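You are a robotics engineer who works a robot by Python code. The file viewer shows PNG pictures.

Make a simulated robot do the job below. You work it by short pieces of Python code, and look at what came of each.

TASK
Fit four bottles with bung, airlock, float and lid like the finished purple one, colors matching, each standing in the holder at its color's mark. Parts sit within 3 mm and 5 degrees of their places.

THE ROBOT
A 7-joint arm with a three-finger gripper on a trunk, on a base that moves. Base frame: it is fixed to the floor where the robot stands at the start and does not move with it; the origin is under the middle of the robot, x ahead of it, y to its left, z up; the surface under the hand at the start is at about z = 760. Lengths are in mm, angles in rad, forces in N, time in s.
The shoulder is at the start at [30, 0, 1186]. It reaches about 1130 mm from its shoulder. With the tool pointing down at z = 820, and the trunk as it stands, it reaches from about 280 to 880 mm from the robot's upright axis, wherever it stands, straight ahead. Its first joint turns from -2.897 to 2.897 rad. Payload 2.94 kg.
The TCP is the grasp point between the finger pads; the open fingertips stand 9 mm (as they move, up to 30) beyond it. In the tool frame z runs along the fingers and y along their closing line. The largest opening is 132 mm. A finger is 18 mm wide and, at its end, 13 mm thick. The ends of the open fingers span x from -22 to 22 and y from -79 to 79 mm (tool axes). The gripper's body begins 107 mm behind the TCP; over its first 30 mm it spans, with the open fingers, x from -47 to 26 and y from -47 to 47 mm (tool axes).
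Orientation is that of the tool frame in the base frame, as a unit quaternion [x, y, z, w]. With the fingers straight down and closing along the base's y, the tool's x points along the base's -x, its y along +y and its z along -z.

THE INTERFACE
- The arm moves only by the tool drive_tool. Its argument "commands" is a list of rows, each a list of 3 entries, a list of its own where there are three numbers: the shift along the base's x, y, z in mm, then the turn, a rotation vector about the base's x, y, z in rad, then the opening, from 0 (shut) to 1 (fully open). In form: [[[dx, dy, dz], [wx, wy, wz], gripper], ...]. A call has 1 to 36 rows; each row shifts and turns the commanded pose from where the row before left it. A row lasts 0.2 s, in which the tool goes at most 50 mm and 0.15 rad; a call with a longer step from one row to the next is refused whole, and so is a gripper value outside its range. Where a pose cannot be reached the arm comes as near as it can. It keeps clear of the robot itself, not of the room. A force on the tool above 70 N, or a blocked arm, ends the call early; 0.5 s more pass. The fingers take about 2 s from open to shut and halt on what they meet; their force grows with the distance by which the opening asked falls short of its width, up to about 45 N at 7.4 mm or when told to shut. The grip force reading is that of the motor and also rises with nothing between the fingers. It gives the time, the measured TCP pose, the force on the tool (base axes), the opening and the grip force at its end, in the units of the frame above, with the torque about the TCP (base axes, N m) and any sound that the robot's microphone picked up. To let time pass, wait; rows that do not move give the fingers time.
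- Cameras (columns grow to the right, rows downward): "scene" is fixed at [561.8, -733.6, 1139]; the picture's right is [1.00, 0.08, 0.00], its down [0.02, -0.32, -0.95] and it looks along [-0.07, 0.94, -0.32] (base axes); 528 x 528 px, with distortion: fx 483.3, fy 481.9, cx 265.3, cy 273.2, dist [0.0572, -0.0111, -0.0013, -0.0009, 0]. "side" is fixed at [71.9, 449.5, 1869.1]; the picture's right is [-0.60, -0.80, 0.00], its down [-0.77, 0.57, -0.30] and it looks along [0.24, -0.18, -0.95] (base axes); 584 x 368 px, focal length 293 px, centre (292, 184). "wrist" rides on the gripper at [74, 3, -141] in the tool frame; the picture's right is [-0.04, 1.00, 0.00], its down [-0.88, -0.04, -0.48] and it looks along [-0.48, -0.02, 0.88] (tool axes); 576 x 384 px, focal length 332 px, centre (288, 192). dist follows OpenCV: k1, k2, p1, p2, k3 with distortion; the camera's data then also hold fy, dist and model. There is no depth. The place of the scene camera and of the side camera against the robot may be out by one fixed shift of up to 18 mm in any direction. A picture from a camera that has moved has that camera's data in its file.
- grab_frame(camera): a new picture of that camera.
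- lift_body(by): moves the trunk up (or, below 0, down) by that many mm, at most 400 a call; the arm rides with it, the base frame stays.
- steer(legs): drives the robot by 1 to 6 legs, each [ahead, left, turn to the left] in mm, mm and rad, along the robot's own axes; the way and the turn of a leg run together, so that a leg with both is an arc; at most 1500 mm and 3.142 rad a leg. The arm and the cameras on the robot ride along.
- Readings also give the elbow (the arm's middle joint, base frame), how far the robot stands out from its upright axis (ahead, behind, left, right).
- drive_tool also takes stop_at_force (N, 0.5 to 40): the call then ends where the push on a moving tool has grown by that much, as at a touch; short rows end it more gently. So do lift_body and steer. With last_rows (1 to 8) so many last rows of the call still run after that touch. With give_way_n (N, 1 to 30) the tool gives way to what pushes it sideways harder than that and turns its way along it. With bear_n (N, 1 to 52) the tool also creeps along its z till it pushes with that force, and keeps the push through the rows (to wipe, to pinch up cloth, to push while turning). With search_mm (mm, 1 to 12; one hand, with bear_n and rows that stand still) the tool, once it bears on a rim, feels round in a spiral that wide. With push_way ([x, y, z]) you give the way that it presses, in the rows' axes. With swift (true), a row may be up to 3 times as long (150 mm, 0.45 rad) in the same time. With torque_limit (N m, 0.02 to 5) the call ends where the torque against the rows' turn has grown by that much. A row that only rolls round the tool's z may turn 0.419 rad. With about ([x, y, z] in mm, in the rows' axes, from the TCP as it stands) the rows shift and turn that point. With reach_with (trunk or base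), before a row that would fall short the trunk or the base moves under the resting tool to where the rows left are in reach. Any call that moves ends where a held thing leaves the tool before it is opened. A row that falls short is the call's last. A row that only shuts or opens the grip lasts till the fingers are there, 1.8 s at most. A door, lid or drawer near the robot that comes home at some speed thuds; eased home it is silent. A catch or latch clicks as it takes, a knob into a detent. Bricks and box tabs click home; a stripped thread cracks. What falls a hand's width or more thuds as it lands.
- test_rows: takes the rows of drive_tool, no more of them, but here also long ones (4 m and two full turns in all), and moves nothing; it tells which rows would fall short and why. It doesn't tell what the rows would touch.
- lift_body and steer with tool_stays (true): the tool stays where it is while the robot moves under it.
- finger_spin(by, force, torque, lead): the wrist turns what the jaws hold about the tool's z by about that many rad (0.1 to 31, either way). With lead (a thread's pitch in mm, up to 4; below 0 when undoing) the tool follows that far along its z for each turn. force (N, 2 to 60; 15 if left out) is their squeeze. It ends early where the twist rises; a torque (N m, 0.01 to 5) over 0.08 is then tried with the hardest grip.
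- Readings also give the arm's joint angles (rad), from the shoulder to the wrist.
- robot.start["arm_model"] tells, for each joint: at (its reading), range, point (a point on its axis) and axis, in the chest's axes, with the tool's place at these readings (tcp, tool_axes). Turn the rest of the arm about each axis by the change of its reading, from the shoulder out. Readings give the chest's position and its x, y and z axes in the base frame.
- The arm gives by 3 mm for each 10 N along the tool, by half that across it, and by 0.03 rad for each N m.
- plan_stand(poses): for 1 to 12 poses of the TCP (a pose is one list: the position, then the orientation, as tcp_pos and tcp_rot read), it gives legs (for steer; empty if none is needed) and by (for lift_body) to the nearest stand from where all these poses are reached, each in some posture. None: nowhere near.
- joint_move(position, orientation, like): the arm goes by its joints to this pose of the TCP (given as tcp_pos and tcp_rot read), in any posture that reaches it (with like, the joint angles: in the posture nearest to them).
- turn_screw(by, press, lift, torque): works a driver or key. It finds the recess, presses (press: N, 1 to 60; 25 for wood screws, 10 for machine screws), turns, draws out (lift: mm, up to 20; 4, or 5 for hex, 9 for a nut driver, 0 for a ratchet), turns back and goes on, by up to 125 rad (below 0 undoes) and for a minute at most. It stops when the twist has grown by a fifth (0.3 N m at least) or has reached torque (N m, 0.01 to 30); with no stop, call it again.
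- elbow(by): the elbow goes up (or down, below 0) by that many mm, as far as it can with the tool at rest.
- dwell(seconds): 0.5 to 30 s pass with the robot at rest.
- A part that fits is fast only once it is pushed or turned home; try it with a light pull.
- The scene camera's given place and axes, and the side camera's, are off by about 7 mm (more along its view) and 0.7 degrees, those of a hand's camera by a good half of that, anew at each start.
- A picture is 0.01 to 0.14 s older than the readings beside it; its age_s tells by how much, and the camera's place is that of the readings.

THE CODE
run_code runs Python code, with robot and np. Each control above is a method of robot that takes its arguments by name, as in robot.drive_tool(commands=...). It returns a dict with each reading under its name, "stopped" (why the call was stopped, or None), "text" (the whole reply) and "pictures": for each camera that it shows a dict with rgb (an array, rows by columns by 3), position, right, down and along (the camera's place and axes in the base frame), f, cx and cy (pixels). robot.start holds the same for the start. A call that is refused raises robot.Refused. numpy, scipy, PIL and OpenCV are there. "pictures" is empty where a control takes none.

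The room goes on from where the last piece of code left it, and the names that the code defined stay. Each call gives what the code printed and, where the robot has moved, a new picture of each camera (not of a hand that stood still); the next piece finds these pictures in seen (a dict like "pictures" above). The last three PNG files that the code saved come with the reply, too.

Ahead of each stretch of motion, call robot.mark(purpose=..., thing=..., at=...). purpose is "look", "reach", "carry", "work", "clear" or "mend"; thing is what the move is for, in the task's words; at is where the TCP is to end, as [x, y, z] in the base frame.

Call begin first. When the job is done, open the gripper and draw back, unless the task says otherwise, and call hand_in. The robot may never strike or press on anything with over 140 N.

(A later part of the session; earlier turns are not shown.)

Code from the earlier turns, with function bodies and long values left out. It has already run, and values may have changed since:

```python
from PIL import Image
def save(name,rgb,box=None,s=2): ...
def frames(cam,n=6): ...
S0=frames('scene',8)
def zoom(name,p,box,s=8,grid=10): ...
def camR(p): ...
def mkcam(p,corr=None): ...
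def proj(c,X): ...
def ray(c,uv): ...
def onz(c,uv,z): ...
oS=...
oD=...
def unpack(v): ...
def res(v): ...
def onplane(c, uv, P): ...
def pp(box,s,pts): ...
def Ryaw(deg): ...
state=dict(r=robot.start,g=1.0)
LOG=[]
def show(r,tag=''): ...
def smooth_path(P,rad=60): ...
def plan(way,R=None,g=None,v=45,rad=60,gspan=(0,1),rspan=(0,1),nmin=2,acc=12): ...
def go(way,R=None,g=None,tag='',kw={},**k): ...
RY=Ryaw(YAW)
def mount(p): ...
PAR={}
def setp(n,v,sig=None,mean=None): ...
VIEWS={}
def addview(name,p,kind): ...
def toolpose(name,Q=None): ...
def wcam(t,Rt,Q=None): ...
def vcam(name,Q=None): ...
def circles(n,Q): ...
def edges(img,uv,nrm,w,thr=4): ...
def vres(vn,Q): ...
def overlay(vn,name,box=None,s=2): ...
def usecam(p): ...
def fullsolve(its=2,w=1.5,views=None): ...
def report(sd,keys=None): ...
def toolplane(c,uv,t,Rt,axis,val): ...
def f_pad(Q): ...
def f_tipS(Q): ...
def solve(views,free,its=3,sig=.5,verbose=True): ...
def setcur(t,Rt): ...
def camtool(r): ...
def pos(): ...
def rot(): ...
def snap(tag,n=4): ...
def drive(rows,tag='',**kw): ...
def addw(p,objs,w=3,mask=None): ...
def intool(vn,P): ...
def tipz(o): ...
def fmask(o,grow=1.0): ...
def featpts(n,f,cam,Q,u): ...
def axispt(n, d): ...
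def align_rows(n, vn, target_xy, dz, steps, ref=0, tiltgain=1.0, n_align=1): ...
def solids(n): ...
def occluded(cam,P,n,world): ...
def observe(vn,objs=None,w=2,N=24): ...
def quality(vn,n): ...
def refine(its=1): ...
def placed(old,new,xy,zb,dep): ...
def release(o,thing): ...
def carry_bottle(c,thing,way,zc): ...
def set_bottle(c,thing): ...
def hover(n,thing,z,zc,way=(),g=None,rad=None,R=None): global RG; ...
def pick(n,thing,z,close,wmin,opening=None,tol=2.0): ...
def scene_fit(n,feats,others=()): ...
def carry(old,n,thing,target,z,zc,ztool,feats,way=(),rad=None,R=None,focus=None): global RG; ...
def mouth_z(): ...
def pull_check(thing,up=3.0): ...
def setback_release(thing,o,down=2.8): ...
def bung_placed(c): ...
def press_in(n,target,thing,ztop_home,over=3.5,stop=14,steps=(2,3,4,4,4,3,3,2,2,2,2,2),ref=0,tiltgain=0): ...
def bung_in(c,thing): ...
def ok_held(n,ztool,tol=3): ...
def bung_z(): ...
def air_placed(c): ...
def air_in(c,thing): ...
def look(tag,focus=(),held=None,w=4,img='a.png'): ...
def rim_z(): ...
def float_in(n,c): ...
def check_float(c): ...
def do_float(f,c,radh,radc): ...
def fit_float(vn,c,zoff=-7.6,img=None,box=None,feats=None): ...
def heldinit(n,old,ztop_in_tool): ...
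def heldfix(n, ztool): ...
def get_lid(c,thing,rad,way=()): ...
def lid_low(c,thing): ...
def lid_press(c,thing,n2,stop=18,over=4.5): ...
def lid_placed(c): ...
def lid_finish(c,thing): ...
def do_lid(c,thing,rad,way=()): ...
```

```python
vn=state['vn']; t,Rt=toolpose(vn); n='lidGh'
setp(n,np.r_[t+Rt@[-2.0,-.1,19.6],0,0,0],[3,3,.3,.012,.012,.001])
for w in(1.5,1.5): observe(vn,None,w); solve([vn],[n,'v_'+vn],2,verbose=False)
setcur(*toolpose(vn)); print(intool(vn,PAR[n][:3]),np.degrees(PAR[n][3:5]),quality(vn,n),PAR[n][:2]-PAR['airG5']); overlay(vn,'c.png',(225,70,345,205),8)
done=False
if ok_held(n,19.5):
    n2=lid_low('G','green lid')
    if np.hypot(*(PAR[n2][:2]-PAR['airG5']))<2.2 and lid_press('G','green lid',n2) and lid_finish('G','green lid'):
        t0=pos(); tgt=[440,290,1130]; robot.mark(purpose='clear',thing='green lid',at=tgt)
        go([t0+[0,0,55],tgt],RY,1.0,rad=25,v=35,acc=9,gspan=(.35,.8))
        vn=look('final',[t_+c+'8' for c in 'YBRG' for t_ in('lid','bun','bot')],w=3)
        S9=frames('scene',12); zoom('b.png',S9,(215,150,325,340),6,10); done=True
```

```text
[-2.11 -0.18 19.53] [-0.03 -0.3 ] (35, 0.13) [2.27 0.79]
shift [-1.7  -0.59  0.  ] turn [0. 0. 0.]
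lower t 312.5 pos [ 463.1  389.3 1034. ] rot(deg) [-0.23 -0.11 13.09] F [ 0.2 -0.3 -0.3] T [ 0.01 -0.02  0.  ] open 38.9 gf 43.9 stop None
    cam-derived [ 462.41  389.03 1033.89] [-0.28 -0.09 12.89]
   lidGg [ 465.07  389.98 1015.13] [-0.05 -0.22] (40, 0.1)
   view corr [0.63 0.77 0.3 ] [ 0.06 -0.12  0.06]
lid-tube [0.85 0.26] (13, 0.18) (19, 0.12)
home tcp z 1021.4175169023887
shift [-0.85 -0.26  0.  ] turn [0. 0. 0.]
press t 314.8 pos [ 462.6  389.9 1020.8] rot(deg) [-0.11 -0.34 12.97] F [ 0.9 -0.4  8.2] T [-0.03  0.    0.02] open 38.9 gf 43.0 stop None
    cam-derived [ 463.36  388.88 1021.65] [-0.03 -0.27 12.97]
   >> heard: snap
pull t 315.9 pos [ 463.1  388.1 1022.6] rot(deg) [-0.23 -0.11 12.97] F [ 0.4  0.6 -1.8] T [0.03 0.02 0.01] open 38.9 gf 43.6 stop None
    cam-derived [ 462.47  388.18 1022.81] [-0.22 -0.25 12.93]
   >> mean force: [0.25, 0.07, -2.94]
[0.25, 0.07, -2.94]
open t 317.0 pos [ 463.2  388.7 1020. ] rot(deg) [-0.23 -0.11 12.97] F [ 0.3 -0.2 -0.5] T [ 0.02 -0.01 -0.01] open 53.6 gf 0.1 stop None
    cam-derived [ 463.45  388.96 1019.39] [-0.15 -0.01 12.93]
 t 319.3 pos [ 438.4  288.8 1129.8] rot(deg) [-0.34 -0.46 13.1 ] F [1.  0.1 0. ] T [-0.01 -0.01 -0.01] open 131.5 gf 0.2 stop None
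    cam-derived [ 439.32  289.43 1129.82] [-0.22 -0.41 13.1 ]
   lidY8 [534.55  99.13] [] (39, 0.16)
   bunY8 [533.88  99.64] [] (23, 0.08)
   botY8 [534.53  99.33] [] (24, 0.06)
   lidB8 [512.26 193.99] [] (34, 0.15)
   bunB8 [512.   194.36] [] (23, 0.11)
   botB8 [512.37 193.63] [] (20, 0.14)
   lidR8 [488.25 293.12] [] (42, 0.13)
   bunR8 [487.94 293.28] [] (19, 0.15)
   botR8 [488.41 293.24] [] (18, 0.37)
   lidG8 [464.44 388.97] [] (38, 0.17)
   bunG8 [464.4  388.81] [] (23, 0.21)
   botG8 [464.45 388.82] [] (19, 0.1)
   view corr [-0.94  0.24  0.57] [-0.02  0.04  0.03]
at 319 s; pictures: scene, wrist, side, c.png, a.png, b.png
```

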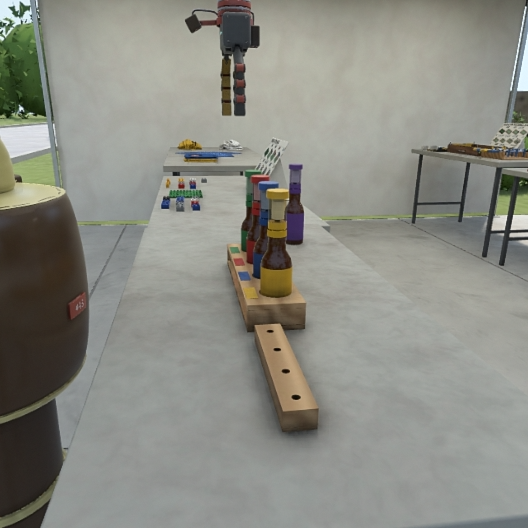

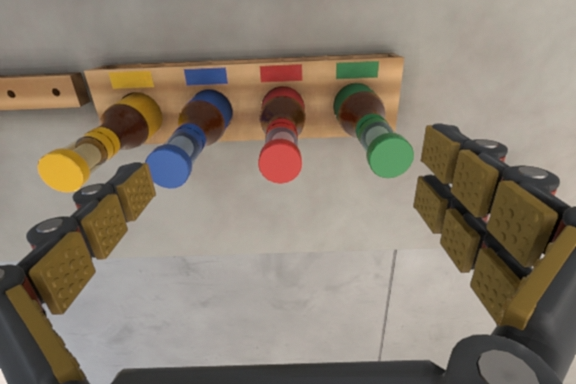

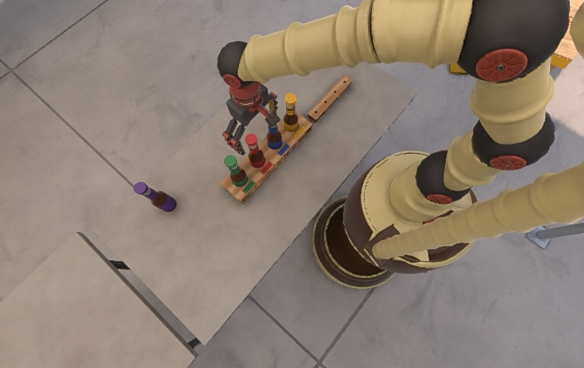

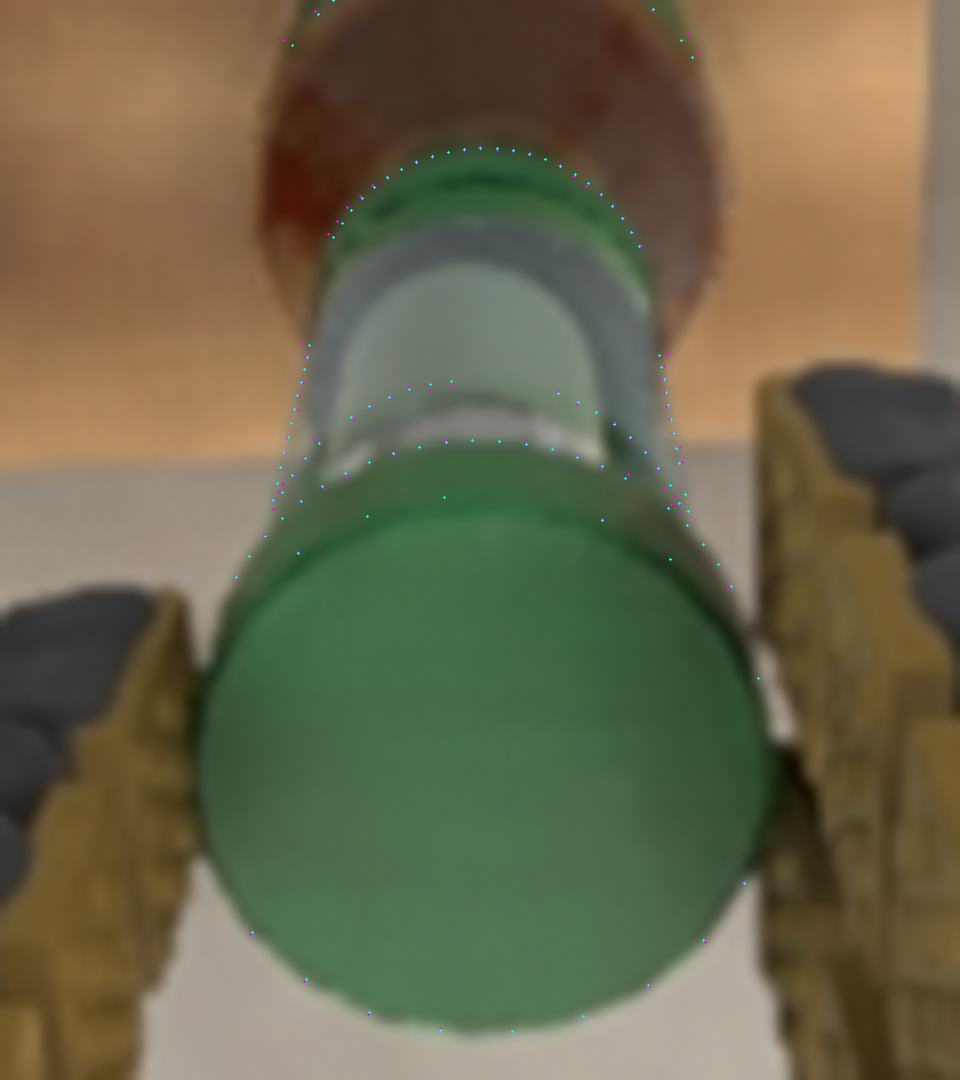

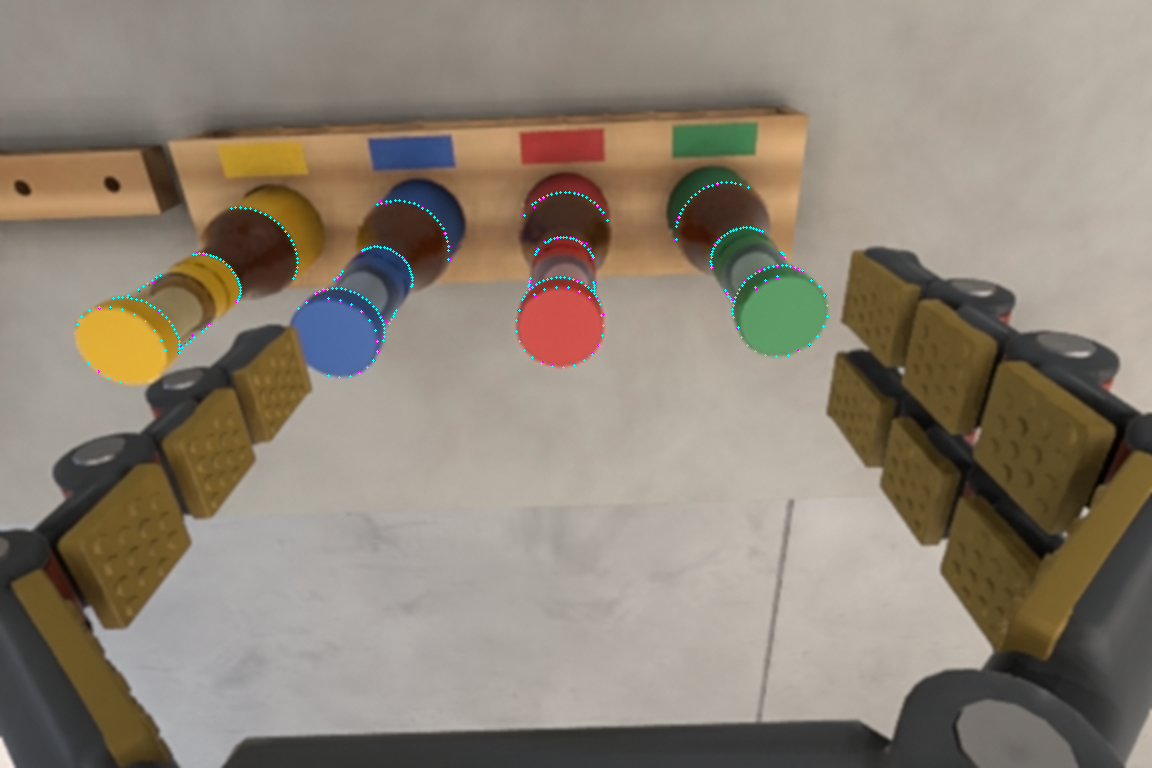

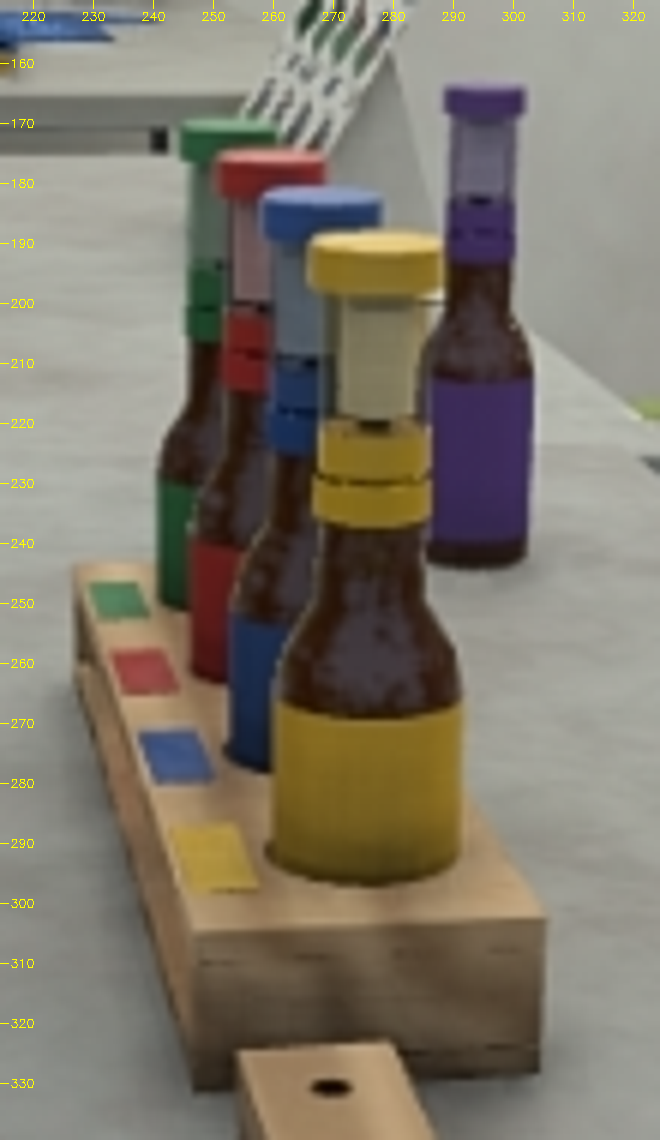

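```python
refine()
for c in 'YBRG':
    d=PAR['bot'+c+'8']-PAR['hol'+c]; e=PAR['lid'+c+'8']-PAR['bot'+c+'8']
    print(c,'bottle off hole',d,np.hypot(*d).round(2),'lid off bottle axis',e)
cS=vcam('S0'); cD=vcam('D0')
def tri(obs):
    A=np.zeros((3,3)); b=np.zeros(3)
    for c,uv in obs:
        d=ray(c,uv)[0]; M=np.eye(3)-np.outer(d,d); A+=M; b+=M@c['t']
    return np.linalg.solve(A,b)
pt=tri([(cS,oS['purP']),(cD,oD['purP'])]); print('purple height',pt[2]-PAR['zt'][0])
print('our height',rim_z()+PAR['lid_s'][0]-PAR['zt'][0]-PAR['hol_f'][0])
setp('lidP',np.r_[pt,0,0,0],[5,5,5,.001,.001,.001])
for vn_ in ('w32','w56','w58'):
    if vn_ in VIEWS: print(vn_,VIEWS[vn_]['p']['tag'],proj(vcam(vn_),pt))
d=np.abs(S9['rgb']-S0['rgb']).max(2); Image.fromarray(np.clip(d*4,0,255).astype(np.uint8)).resize((1056,1056)).save('a.png')
zoom('b.png',LOG[-1],(30,50,430,200),3,0)
```

```text
Y bottle off hole [1.33 1.3 ] 1.87 lid off bottle axis [-0.27 -0.17]
B bottle off hole [ 1.5  -1.55] 2.16 lid off bottle axis [-0.3   0.13]
R bottle off hole [-0.25  0.19] 0.32 lid off bottle axis [-0.17  0.15]
G bottle off hole [-1.56 -1.3 ] 2.03 lid off bottle axis [-0.18  0.15]
purple height 229.09270184944387
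our height 229.91983025698892
w32 airGh [[586.59 304.82]]
w56 floAh [[560.15 281.87]]
w58 float G [[600.03 320.84]]
at 319 s; pictures: a.png, b.png
```

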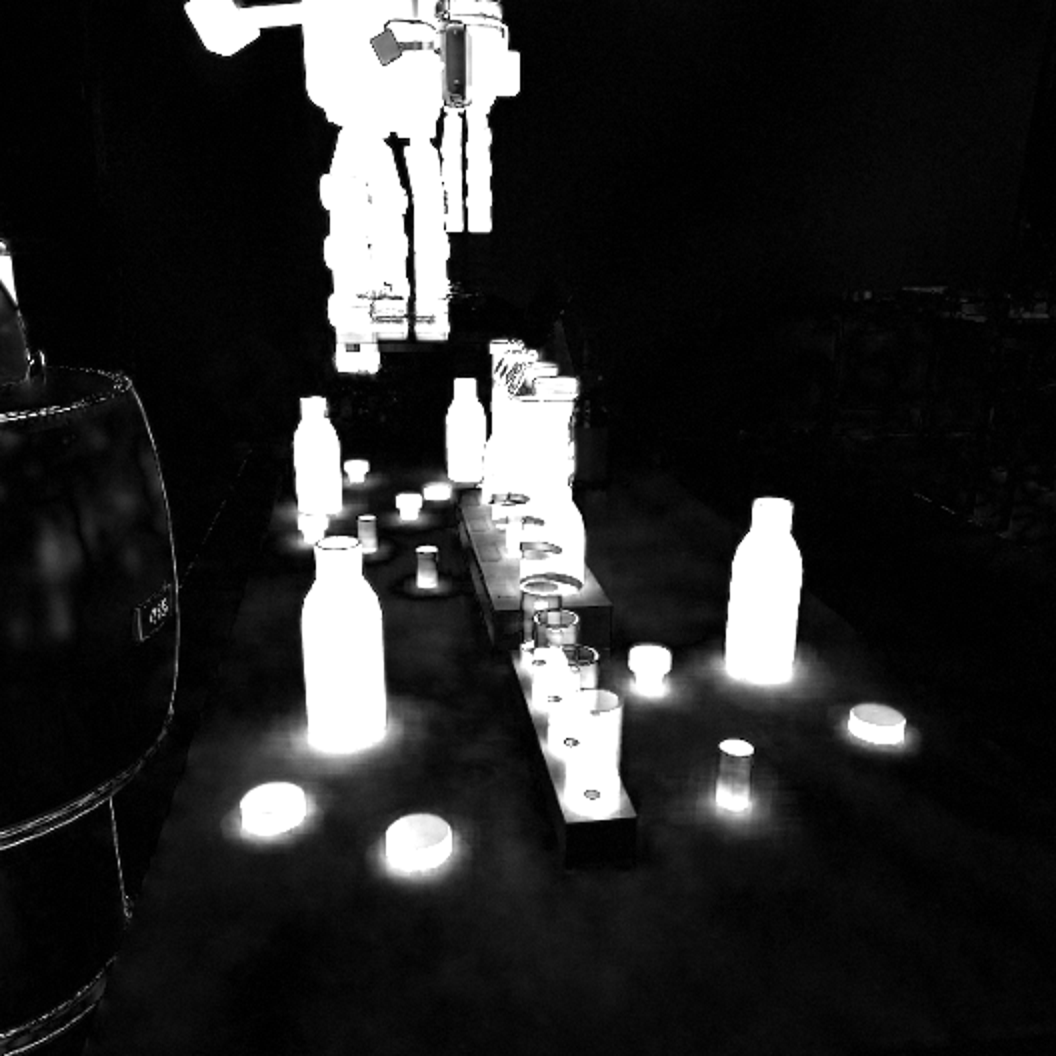

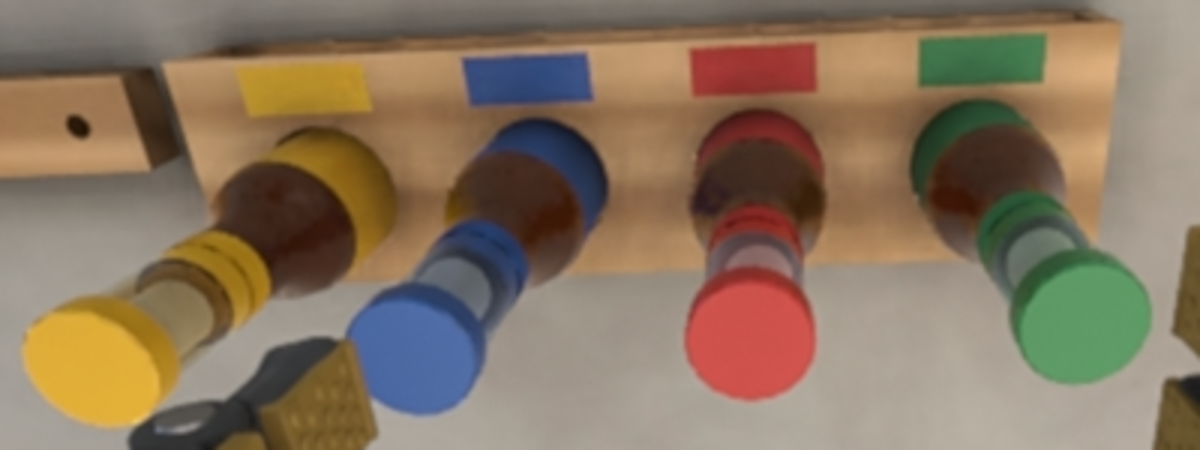

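Request:
hand_in()

```text
Handed in.
```

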